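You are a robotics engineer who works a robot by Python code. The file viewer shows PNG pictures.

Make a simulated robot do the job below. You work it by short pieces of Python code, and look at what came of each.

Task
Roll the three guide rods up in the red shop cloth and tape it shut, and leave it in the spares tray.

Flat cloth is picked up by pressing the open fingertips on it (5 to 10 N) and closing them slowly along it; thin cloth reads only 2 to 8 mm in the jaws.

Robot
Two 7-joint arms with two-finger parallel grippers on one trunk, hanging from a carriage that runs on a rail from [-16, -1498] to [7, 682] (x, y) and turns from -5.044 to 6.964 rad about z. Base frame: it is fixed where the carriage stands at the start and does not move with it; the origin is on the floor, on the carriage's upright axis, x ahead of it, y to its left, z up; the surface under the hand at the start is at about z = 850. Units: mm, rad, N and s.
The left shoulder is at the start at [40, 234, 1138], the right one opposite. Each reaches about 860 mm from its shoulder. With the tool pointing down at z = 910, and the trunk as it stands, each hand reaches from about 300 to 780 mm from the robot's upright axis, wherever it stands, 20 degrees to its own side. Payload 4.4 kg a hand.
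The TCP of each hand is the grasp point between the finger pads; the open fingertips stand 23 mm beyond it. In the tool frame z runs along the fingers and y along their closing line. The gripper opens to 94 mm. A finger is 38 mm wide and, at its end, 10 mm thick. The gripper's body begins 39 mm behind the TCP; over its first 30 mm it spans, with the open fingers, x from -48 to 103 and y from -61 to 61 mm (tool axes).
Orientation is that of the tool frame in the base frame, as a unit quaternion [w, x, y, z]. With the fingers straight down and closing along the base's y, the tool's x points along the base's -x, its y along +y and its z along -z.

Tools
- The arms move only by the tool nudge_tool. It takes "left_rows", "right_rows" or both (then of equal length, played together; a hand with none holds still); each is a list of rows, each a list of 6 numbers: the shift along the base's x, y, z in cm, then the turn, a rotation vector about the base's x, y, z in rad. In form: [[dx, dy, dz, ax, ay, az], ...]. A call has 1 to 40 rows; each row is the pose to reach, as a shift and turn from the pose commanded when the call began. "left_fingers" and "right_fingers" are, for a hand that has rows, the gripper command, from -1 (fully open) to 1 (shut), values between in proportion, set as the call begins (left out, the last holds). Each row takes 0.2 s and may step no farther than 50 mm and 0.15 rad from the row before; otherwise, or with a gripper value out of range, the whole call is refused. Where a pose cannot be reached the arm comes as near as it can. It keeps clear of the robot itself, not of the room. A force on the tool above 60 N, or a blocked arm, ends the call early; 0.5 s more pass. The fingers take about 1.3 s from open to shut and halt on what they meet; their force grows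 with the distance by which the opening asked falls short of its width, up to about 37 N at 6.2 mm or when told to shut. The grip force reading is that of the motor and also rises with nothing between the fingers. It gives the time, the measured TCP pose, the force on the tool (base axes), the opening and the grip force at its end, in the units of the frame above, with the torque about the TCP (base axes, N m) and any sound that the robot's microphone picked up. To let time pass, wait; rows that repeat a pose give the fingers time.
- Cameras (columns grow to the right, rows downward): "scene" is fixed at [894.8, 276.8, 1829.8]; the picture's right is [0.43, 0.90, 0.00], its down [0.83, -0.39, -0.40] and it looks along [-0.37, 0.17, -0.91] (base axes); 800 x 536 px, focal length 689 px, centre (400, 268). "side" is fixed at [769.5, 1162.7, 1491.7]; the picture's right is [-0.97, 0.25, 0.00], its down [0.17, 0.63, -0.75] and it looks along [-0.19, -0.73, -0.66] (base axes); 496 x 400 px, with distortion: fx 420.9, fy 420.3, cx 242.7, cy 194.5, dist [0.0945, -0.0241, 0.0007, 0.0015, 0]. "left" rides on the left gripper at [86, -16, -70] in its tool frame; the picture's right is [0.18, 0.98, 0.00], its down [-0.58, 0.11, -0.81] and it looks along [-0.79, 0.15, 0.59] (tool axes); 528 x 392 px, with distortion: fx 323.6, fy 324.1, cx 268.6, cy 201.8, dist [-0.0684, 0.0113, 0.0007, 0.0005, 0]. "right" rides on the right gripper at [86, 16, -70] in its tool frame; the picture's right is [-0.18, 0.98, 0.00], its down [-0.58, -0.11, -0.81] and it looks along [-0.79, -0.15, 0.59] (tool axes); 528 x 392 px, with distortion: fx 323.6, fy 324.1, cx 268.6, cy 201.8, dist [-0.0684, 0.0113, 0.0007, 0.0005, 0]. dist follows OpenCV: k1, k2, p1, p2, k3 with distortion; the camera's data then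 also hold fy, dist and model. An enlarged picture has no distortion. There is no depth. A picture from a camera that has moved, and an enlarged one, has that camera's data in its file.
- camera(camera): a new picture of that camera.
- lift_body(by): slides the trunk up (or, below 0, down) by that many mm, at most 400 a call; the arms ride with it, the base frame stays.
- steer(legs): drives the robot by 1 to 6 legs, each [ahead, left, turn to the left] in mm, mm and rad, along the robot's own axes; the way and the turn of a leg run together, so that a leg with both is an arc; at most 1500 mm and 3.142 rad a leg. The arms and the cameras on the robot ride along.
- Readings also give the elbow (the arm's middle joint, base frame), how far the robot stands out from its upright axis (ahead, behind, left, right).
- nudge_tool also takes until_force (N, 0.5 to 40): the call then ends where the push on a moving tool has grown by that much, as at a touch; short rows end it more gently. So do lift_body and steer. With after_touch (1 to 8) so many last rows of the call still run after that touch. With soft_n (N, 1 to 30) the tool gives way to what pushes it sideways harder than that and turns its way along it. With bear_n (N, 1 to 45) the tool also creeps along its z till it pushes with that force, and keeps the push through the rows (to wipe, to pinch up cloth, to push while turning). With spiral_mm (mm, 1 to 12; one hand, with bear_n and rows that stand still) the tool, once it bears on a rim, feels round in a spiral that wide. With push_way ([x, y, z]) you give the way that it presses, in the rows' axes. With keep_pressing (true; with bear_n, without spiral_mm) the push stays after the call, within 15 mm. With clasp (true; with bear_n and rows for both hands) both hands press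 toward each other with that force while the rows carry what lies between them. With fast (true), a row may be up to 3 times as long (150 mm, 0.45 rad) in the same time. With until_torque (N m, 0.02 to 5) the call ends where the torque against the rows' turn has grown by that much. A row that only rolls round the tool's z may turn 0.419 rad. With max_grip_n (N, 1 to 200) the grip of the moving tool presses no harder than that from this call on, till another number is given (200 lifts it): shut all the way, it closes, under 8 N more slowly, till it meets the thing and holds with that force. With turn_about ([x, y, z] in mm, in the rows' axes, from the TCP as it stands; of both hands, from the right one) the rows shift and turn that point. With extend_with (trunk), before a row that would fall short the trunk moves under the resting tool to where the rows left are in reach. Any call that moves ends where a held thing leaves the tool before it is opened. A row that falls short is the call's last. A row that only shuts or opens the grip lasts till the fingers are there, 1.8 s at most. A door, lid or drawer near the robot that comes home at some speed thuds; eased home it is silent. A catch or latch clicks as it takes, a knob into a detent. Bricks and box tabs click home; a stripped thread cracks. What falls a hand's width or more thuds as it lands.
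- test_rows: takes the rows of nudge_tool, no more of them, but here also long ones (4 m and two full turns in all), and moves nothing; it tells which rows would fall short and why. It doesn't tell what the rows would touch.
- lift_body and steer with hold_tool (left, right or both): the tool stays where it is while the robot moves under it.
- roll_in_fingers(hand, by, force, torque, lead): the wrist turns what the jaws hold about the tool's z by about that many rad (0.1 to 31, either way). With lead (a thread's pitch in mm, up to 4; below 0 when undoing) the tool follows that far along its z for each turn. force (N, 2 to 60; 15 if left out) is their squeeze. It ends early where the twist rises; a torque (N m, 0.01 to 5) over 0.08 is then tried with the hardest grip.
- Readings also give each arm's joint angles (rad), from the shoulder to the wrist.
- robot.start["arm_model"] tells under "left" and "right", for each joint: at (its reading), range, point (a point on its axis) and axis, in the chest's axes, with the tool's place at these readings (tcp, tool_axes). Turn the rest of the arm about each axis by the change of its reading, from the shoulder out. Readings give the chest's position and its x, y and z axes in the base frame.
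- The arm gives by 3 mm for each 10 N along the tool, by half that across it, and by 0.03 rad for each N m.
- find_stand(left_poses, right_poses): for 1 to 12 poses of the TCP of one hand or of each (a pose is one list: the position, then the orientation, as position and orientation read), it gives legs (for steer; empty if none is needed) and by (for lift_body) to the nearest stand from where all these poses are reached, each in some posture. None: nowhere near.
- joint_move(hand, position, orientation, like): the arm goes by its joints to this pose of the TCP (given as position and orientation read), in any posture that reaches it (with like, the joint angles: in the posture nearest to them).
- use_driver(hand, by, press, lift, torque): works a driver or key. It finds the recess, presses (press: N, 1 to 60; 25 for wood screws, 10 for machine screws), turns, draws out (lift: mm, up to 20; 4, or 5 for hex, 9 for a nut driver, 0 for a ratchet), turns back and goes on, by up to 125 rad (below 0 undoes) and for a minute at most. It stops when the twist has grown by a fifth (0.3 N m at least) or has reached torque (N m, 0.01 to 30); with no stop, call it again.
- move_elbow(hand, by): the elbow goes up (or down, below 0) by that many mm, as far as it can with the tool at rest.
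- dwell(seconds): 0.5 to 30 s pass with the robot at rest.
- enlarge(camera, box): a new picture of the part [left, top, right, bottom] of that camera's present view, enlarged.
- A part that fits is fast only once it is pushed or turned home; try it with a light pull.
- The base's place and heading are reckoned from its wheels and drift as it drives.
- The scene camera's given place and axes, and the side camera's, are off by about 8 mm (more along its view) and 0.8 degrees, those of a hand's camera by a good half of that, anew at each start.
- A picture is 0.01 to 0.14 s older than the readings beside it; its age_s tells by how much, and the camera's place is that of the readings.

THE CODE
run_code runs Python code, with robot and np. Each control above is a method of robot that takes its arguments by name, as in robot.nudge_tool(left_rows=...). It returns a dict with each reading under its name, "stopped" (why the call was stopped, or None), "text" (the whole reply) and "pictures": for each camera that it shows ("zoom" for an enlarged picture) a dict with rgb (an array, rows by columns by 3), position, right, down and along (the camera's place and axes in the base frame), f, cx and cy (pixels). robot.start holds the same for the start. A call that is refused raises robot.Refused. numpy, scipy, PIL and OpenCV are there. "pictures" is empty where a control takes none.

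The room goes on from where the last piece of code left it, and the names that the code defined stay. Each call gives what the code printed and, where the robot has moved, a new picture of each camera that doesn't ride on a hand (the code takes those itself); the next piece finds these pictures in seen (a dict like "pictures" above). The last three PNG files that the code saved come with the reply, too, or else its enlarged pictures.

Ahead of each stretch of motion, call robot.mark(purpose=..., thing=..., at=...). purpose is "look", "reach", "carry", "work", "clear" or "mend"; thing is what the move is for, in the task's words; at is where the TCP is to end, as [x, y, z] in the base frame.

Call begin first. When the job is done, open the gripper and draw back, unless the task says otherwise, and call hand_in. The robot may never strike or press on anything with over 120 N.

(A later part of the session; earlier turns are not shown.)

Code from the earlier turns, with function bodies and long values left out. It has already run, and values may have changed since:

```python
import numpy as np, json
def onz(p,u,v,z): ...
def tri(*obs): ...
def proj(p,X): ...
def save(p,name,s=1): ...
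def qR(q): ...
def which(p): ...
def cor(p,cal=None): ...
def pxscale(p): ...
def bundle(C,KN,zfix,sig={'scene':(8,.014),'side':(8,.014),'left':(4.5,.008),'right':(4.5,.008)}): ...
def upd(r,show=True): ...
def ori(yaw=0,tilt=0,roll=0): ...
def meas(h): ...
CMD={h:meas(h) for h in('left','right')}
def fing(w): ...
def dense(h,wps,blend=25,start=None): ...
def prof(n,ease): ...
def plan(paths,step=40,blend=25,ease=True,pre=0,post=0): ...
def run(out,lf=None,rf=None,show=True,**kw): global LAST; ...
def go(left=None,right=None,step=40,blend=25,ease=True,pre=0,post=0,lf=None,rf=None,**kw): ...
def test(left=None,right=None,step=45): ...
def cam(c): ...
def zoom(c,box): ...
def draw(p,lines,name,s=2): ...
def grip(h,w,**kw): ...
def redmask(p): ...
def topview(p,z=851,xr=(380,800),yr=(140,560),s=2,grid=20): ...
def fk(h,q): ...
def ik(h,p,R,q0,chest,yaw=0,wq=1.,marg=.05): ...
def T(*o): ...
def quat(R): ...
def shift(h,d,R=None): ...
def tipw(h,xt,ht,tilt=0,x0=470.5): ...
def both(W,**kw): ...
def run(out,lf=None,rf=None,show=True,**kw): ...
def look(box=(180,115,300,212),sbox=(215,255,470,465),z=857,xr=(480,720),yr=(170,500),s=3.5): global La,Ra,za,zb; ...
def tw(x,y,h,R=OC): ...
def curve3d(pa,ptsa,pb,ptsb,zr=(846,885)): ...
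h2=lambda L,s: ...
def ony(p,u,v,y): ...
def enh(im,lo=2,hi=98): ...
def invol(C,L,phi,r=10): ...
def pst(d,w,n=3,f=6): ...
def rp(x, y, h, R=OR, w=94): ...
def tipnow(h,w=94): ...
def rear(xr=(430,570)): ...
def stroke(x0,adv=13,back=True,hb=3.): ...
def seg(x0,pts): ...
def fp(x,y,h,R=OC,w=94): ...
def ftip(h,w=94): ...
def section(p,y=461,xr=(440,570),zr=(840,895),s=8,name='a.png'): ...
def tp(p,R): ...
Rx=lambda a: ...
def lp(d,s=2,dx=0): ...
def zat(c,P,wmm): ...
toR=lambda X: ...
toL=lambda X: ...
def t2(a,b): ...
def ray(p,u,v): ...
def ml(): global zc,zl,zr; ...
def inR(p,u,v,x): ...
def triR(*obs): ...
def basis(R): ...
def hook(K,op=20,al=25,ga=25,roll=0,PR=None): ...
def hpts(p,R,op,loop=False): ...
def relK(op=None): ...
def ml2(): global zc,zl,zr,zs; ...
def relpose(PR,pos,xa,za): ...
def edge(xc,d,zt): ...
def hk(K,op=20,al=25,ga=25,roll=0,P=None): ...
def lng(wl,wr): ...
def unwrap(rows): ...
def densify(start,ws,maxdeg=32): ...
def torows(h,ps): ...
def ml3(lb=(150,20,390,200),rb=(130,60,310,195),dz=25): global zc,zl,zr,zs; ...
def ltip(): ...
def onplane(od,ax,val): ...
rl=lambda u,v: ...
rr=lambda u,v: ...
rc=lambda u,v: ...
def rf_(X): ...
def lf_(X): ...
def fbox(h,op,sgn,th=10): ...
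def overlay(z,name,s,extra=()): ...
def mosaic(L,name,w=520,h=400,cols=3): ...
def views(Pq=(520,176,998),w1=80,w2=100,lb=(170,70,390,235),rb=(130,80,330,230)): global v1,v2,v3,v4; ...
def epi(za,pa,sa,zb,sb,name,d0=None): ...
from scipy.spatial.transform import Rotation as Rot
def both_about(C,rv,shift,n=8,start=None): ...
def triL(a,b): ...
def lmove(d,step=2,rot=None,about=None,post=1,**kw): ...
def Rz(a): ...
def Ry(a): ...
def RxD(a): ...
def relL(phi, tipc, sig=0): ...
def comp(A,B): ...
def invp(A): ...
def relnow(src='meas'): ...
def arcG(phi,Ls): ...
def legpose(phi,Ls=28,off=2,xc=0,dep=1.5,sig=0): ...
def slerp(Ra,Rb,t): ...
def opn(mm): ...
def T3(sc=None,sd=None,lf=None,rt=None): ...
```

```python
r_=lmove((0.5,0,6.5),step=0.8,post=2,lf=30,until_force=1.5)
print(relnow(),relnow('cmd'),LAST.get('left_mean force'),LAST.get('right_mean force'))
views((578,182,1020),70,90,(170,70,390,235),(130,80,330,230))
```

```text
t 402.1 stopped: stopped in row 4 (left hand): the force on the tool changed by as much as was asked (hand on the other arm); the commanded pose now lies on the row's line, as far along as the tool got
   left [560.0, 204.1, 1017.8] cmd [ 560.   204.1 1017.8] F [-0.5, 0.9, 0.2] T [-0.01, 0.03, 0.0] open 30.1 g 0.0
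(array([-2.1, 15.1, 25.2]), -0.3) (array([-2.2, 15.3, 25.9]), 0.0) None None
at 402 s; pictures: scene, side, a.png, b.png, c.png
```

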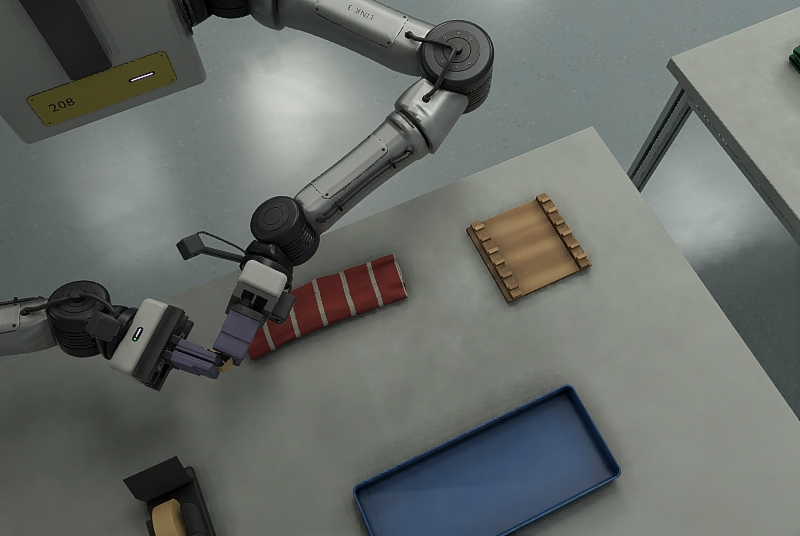

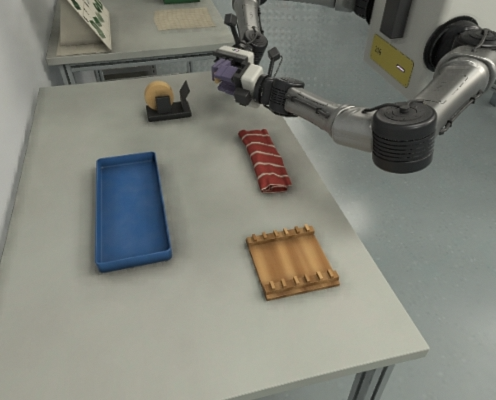

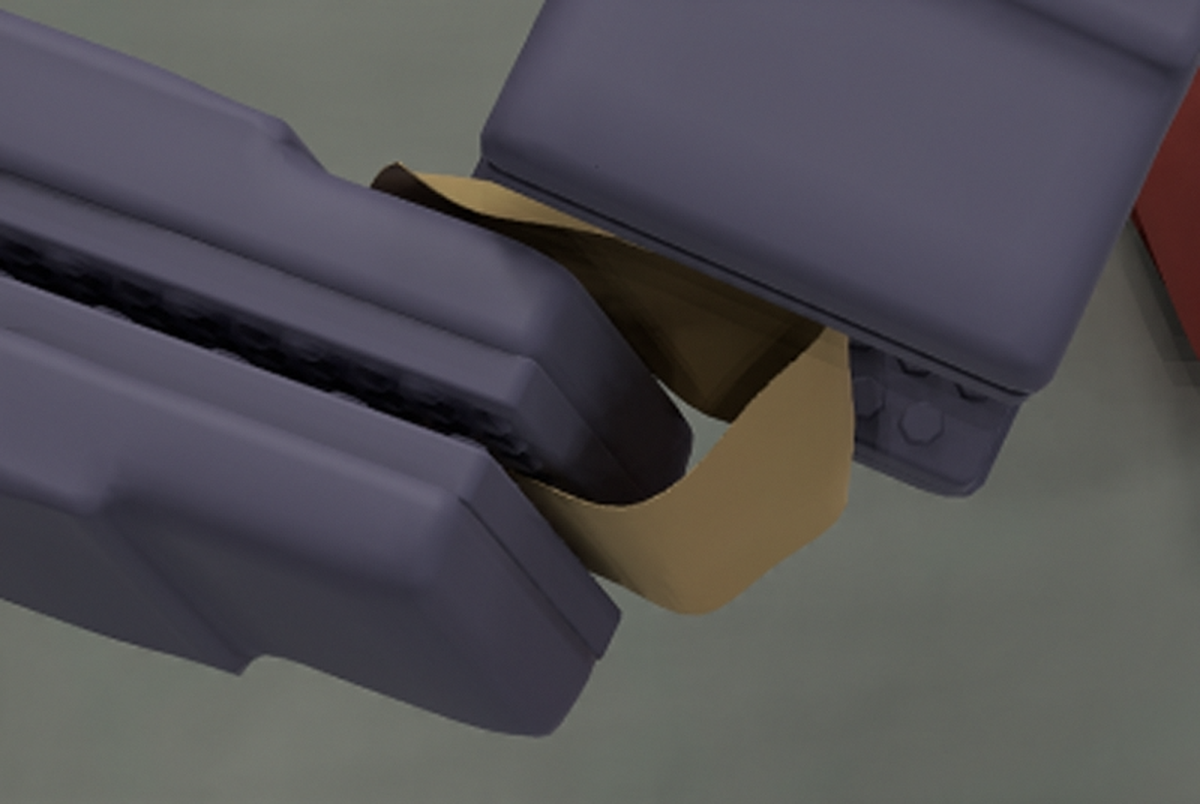

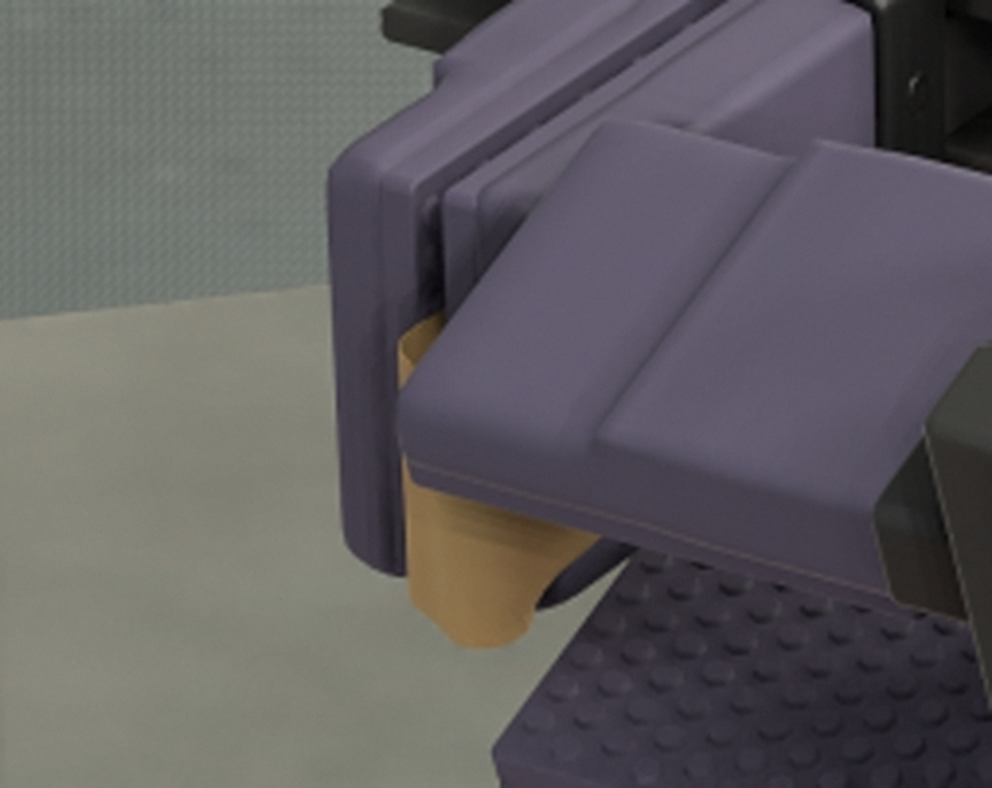

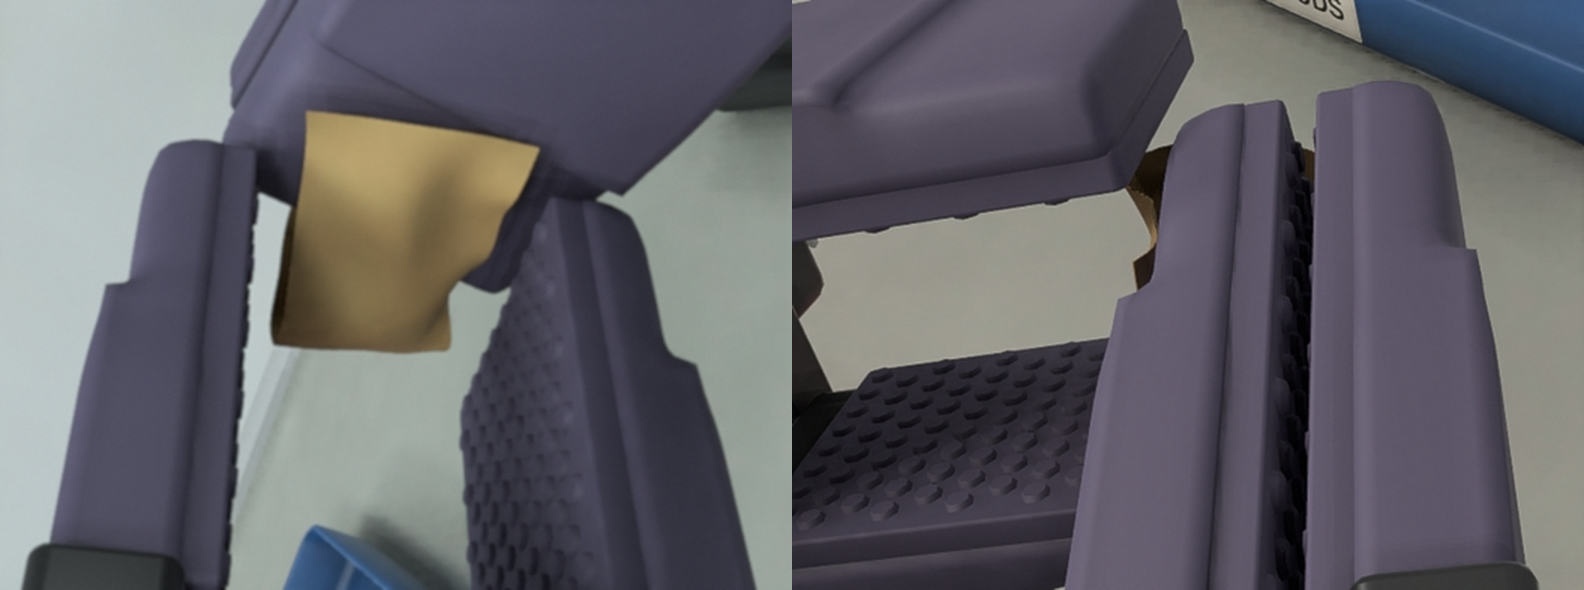

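```python
def lrel(dphi=0,piv=(0,0),d=(0,0,0),base=None):
    # turn the left about the strip's width axis through (n,z)=piv of the right tool, then shift by d=(x,n,z)
    pr_,Rr_=CMD['right']; p0,R0_=base or CMD['left']
    Q=Rot.from_rotvec(Rr_.apply([-np.radians(dphi),0,0])); A=pr_+Rr_.apply([0,-piv[0],piv[1]])
    return A+Q.apply(p0-A)+Rr_.apply([d[0],-d[1],d[2]]),Q*R0_
P1=lrel(8,(15.3,2.5),(0,0.2,0))
_s=CMD['left']; CMD['left']=P1; print(relnow('cmd')); CMD['left']=_s
robot.mark(purpose='mend',thing='curled tape strip',at=list(map(float,P1[0])))
r_=go(left=[P1],step=7,post=3)
print(relnow(),relnow('cmd'),LAST.get('left_mean force'),LAST.get('right_mean force'))
views((578,182,1020),70,90,(170,70,390,235),(130,80,330,230))
```

```text
(array([-2.2, 12.2, 25.7]), 8.0)
t 404.5 stopped: None
   left [564.3, 203.7, 1017.5] cmd [ 564.4  203.9 1017.8] F [-0.6, 0.1, 1.7] T [0.01, 0.03, 0.01] open 30.1 g 0.1
(array([-2.5, 11.9, 24.7]), 7.7) (array([-2.2, 12.2, 25.7]), 8.0) [-0.03, -0.23, -0.28] [-0.38, -0.26, 0.09]
at 405 s; pictures: scene, side, a.png, b.png, c.png
```

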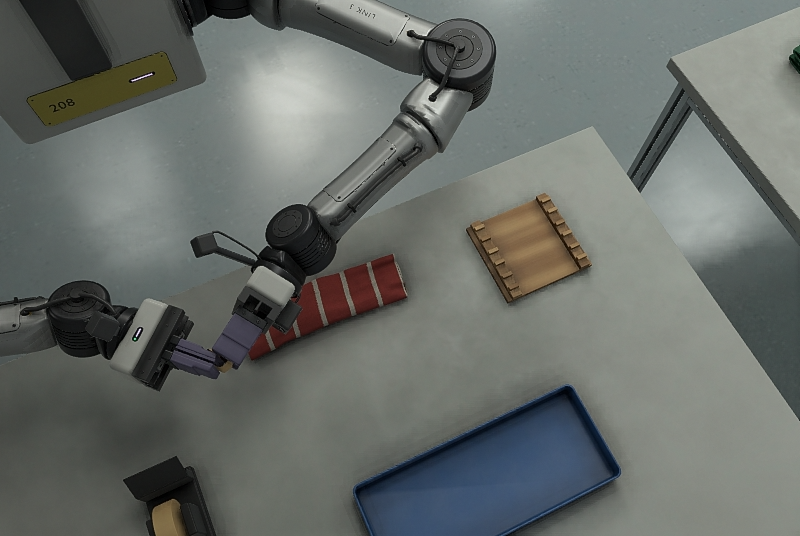

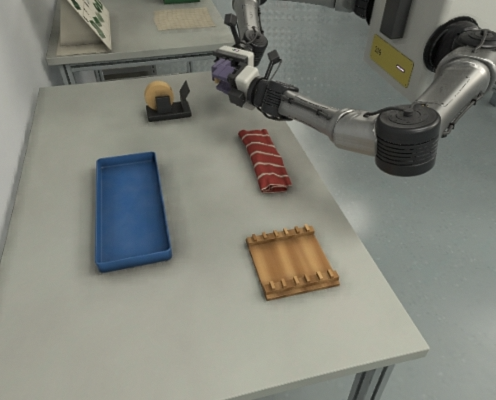

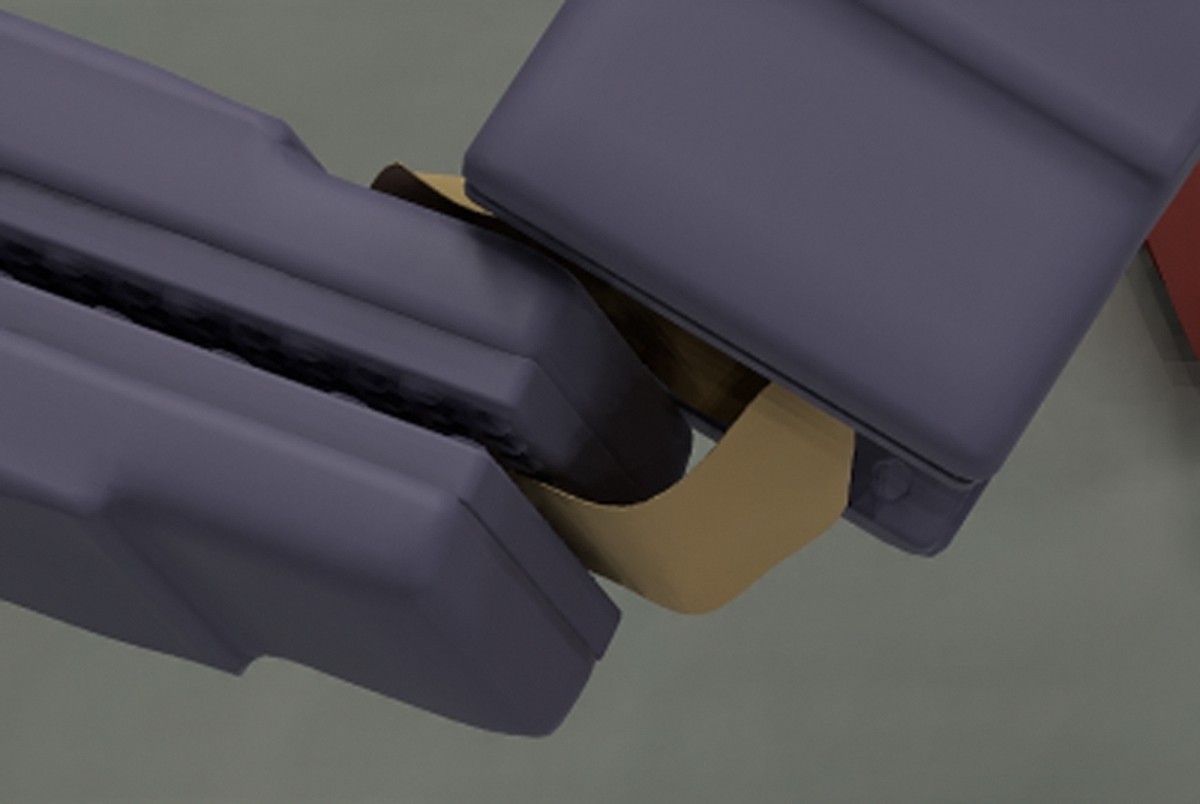

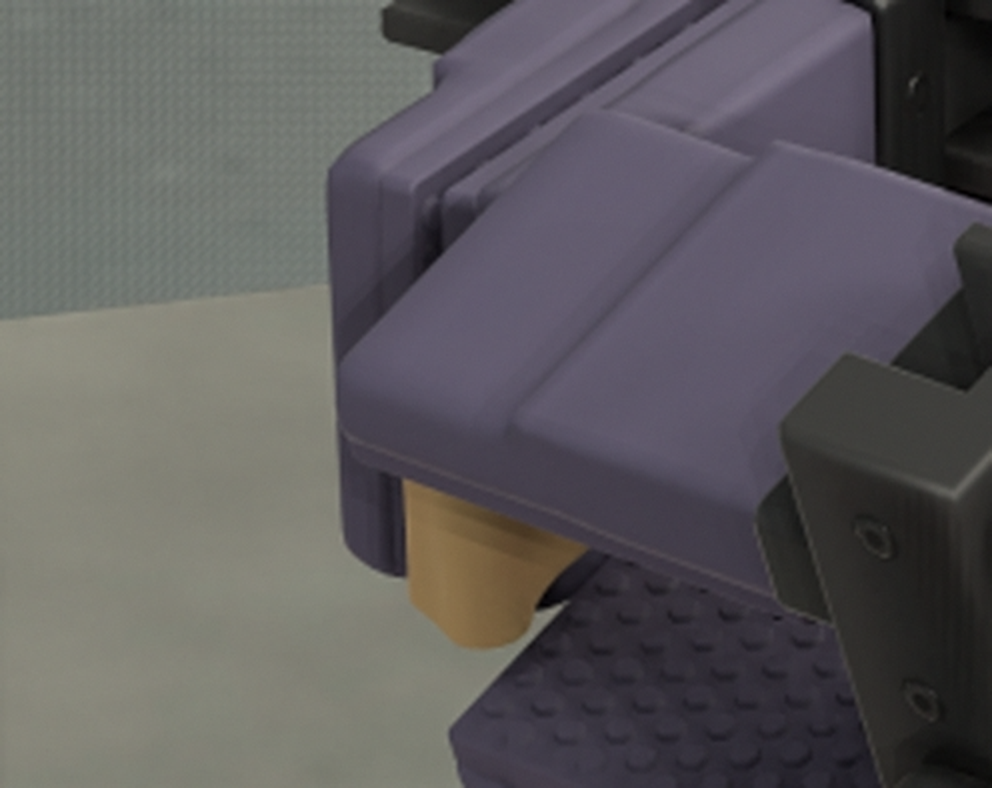

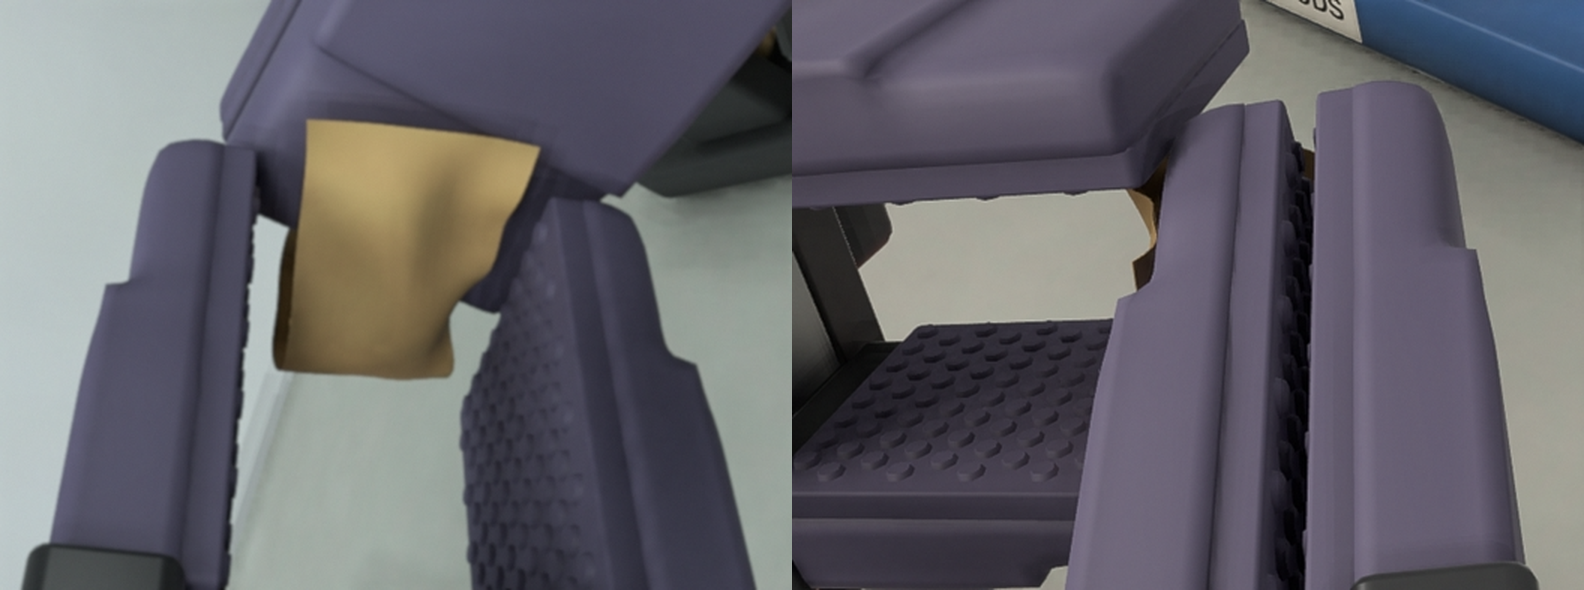

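```python
r_=lmove((0,0.8,0),step=1,post=4,lf=23)
print(relnow(),relnow('cmd'),LAST.get('left_mean force'),LAST.get('right_mean force'))
views((578,182,1020),70,90,(190,85,370,220),(130,80,330,230))
```

```text
t 406.1 stopped: None
   left [563.5, 203.6, 1016.5] cmd [ 564.2  203.7 1017. ] F [-0.1, -0.8, 1.0] T [-0.01, 0.01, -0.01] open 23.4 g 2.0
(array([-3.5, 12.3, 23.9]), 7.9) (array([-3. , 12.2, 25.4]), 8.0) [-0.27, -0.47, 0.26] [0.13, 0.5, -0.08]
at 406 s; pictures: scene, side, a.png, b.png, c.png
```

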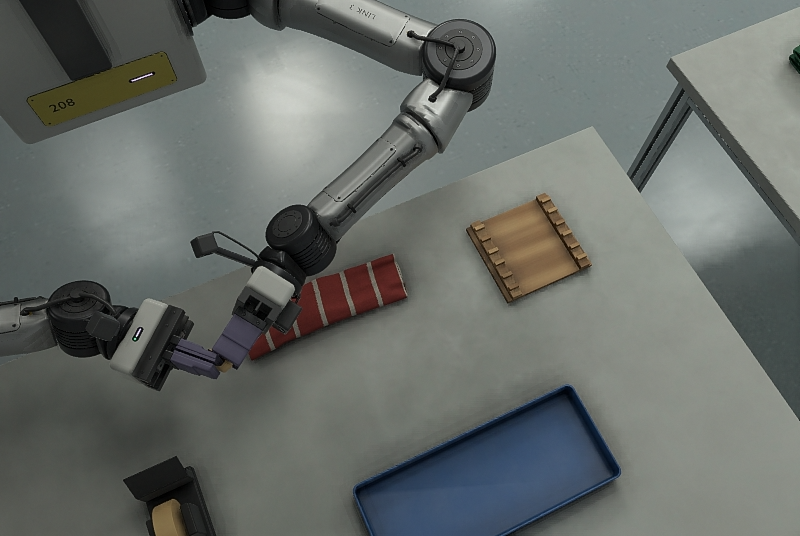

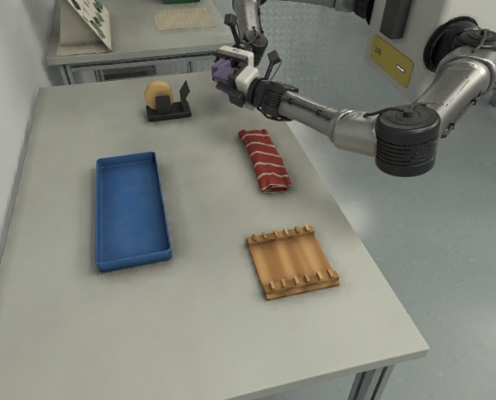

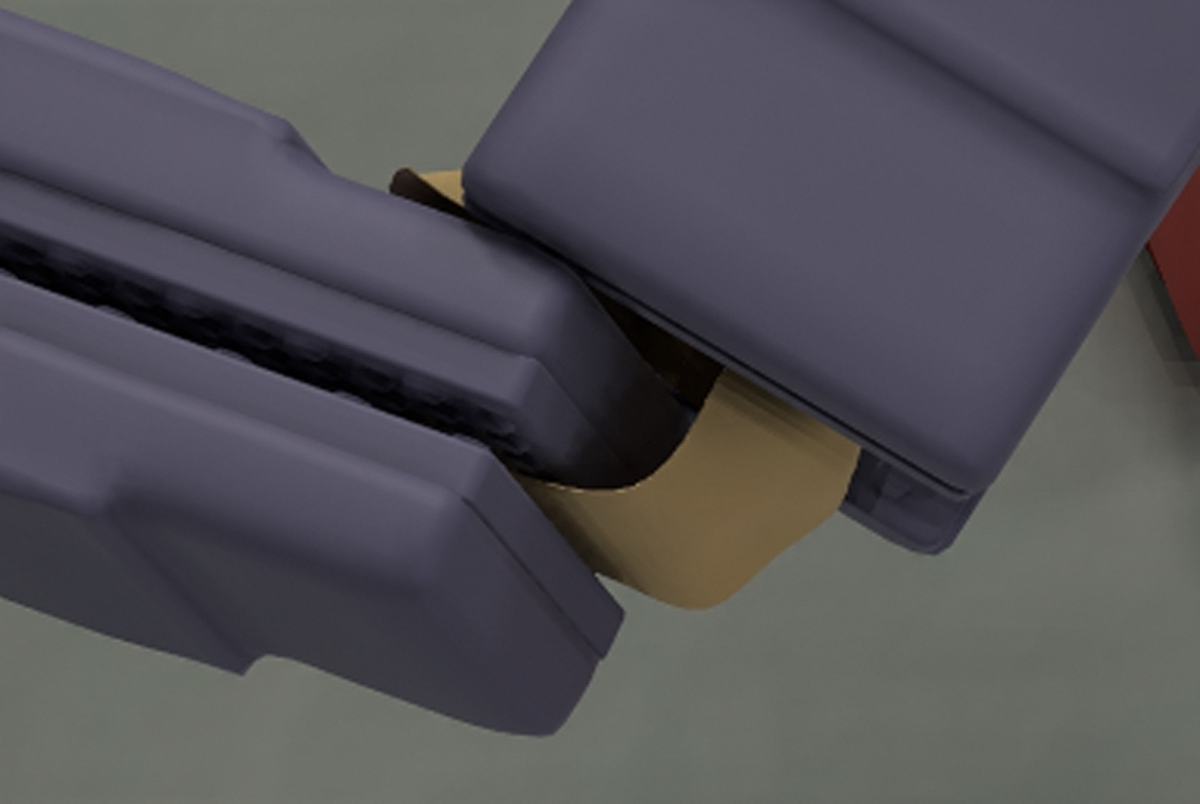

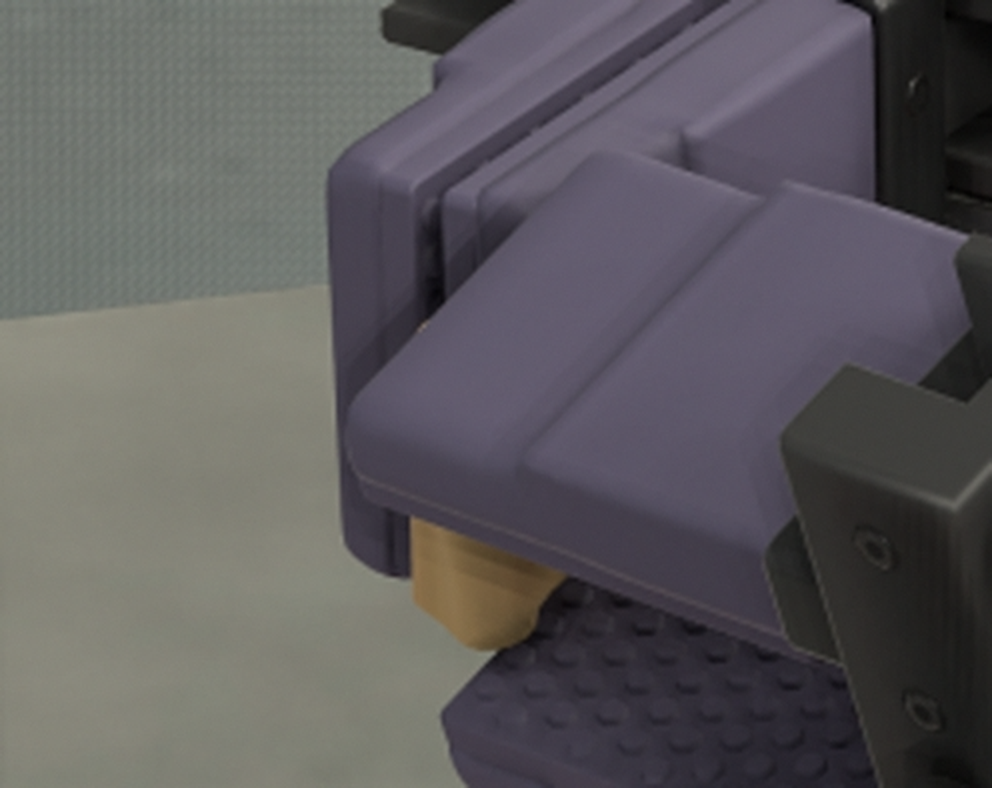

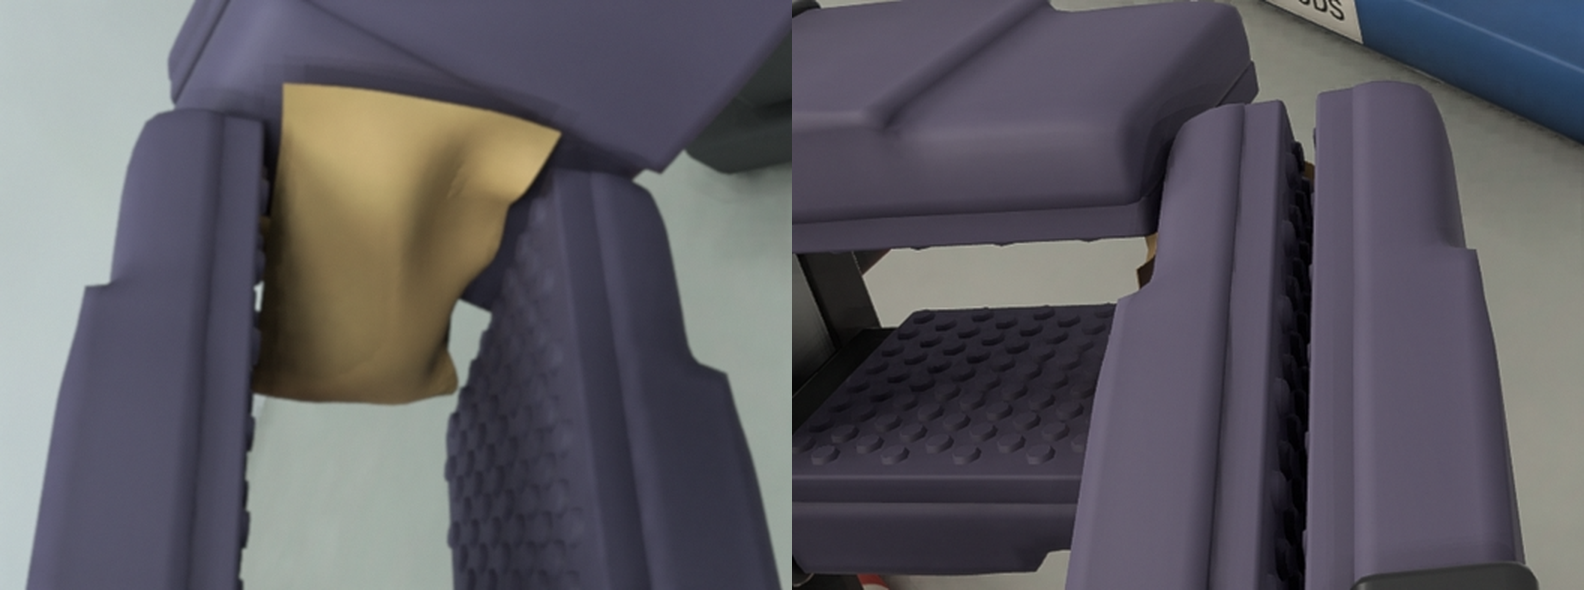

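```python
G0=CMD['left']
try:
    r_=lmove((-8,0,-1.5),step=1.5,post=2)
except RuntimeError as e: print('ERR',e)
print(relnow(),relnow('cmd'),LAST.get('left_mean force'),LAST.get('right_mean force'))
views((580,186,1020),70,90,(190,85,370,220),(130,80,330,230))
```

```text
t 408.2 stopped: None
   left [568.9, 210.3, 1014.6] cmd [ 569.3  209.5 1014.4] F [0.3, 0.3, 0.5] T [0.0, 0.01, 0.01] open 22.9 g 0.6
(array([-5.4, 13.4, 32.4]), 7.7) (array([-5.6, 12.7, 33.1]), 8.0) [-0.34, -0.55, -0.05] [0.64, 0.44, -0.11]
at 408 s; pictures: scene, side, a.png, b.png, c.png
```

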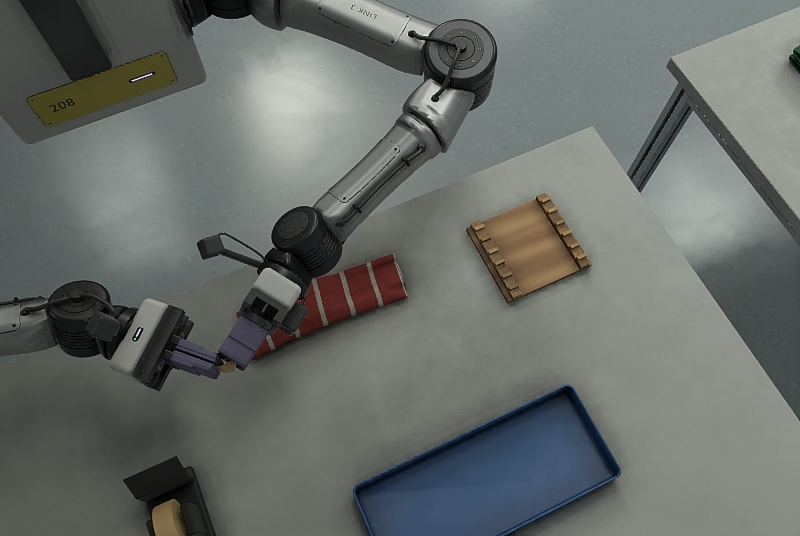

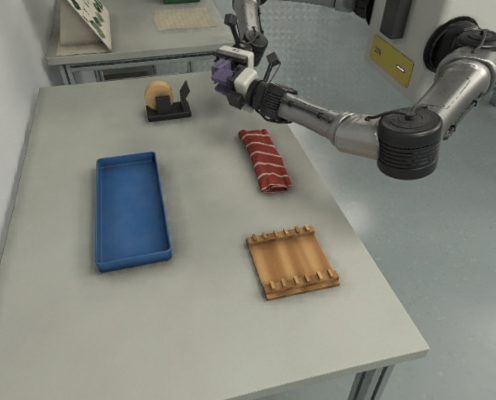

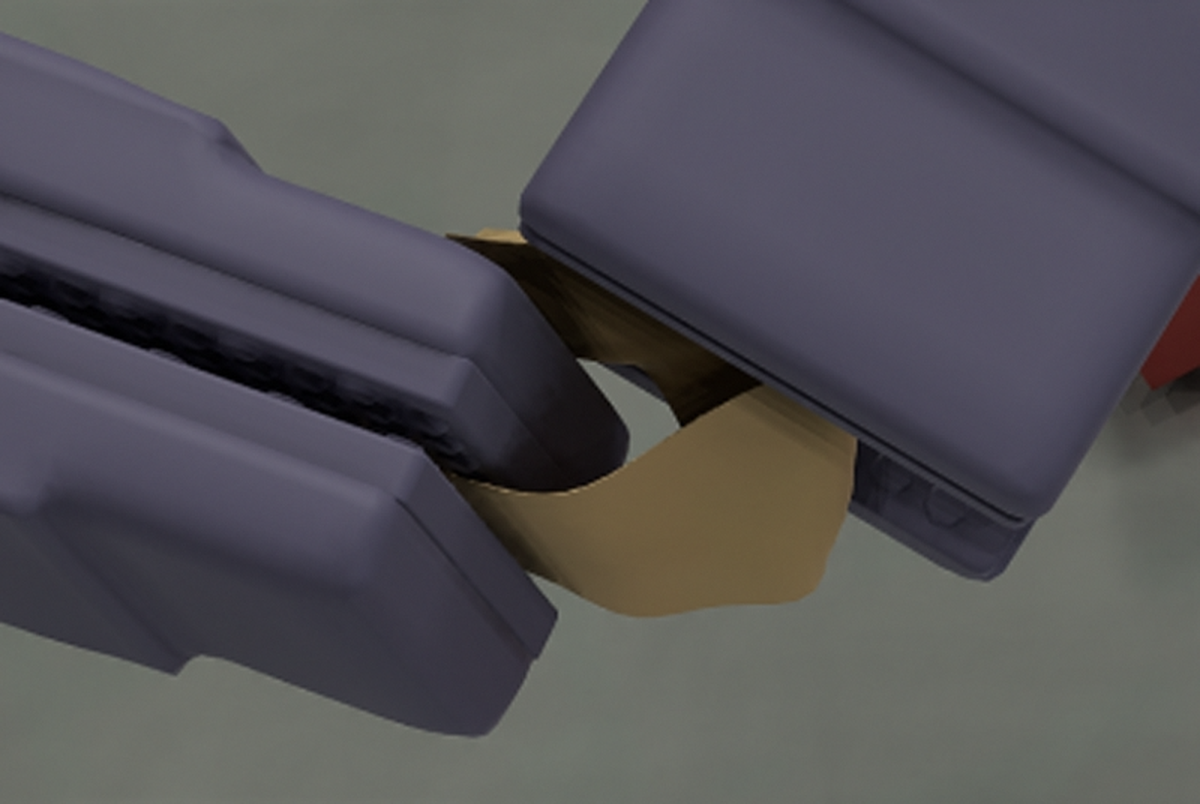

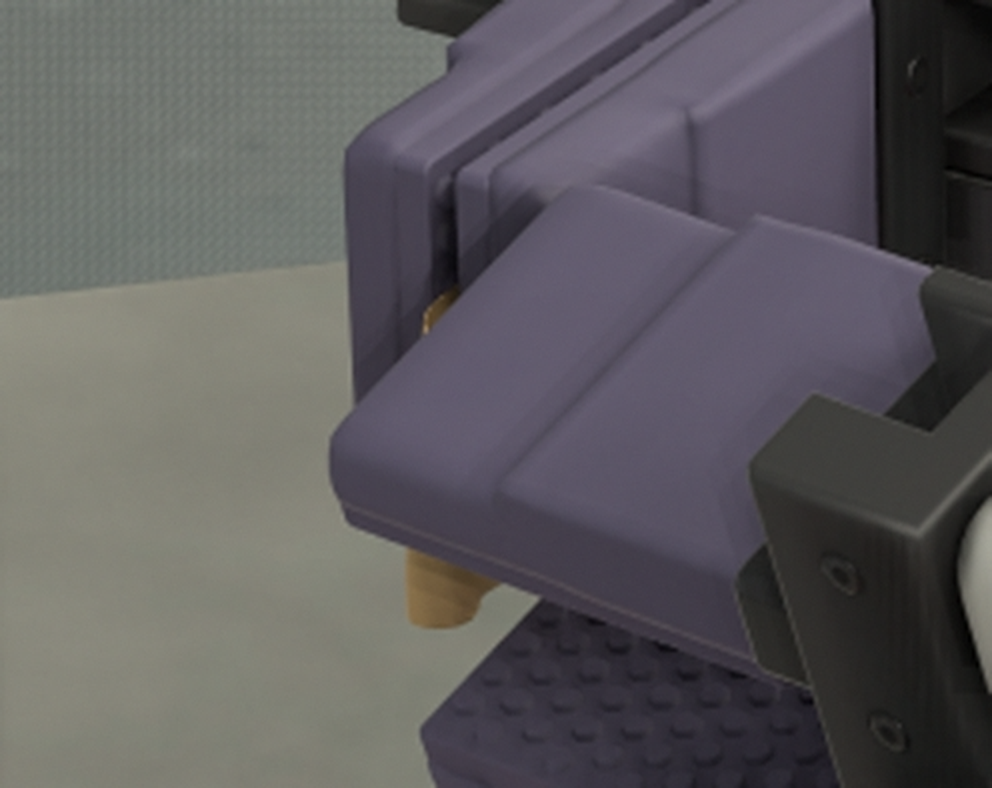

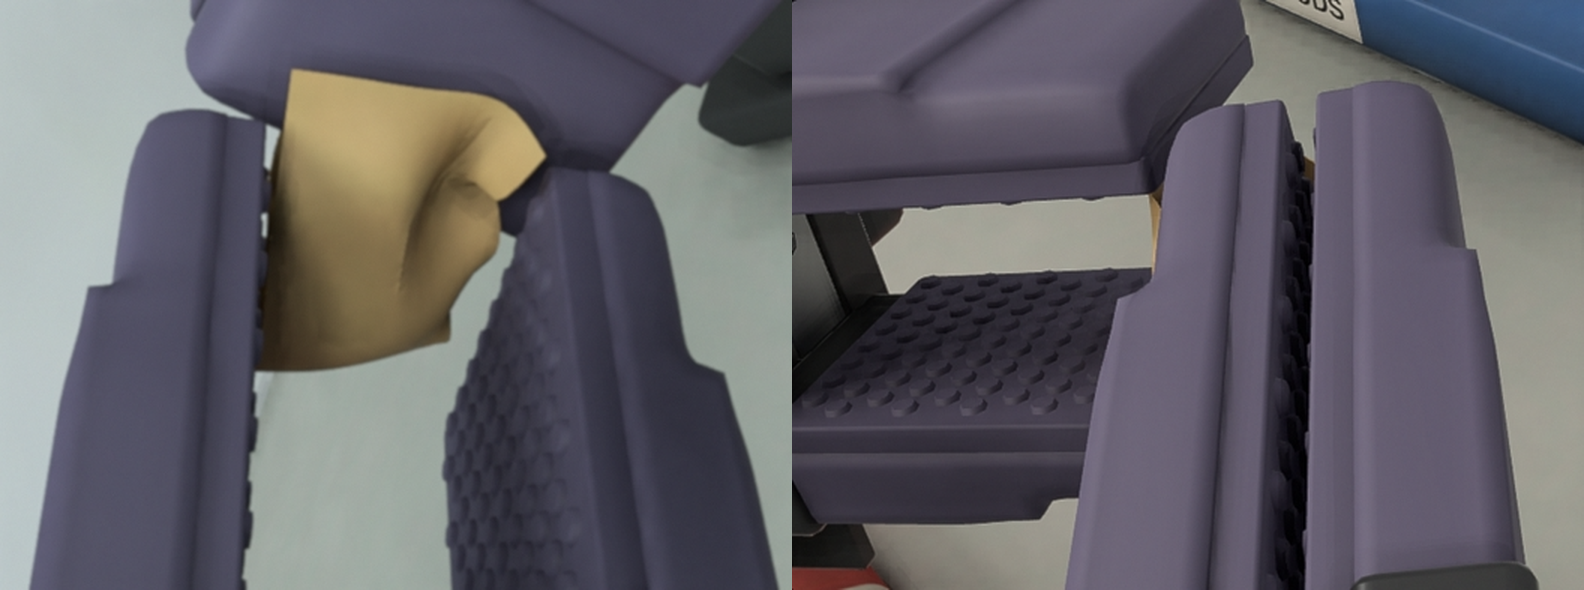

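```python
P1=lrel(18,(12,40),(0,0.5,-1.5))
robot.mark(purpose='mend',thing='curled tape strip',at=list(map(float,P1[0])))
try:
    r_=go(left=[P1],step=9,post=1)
except RuntimeError as e: print('ERR',e)
print(relnow(),relnow('cmd'),LAST.get('left_mean force'),LAST.get('right_mean force'))
views((580,188,1020),70,90,(190,85,370,220),(130,80,330,230))
```

```text
t 411.3 stopped: None
   left [572.8, 215.3, 1014.4] cmd [ 573.2  214.  1014.4] F [-0.1, -0.2, 0.0] T [-0.01, 0.02, -0.03] open 23.0 g 0.0
(array([-5.8, 16.2, 32.1]), 25.4) (array([-5.6, 15.3, 32.2]), 26.0) None None
at 411 s; pictures: scene, side, a.png, b.png, c.png
```

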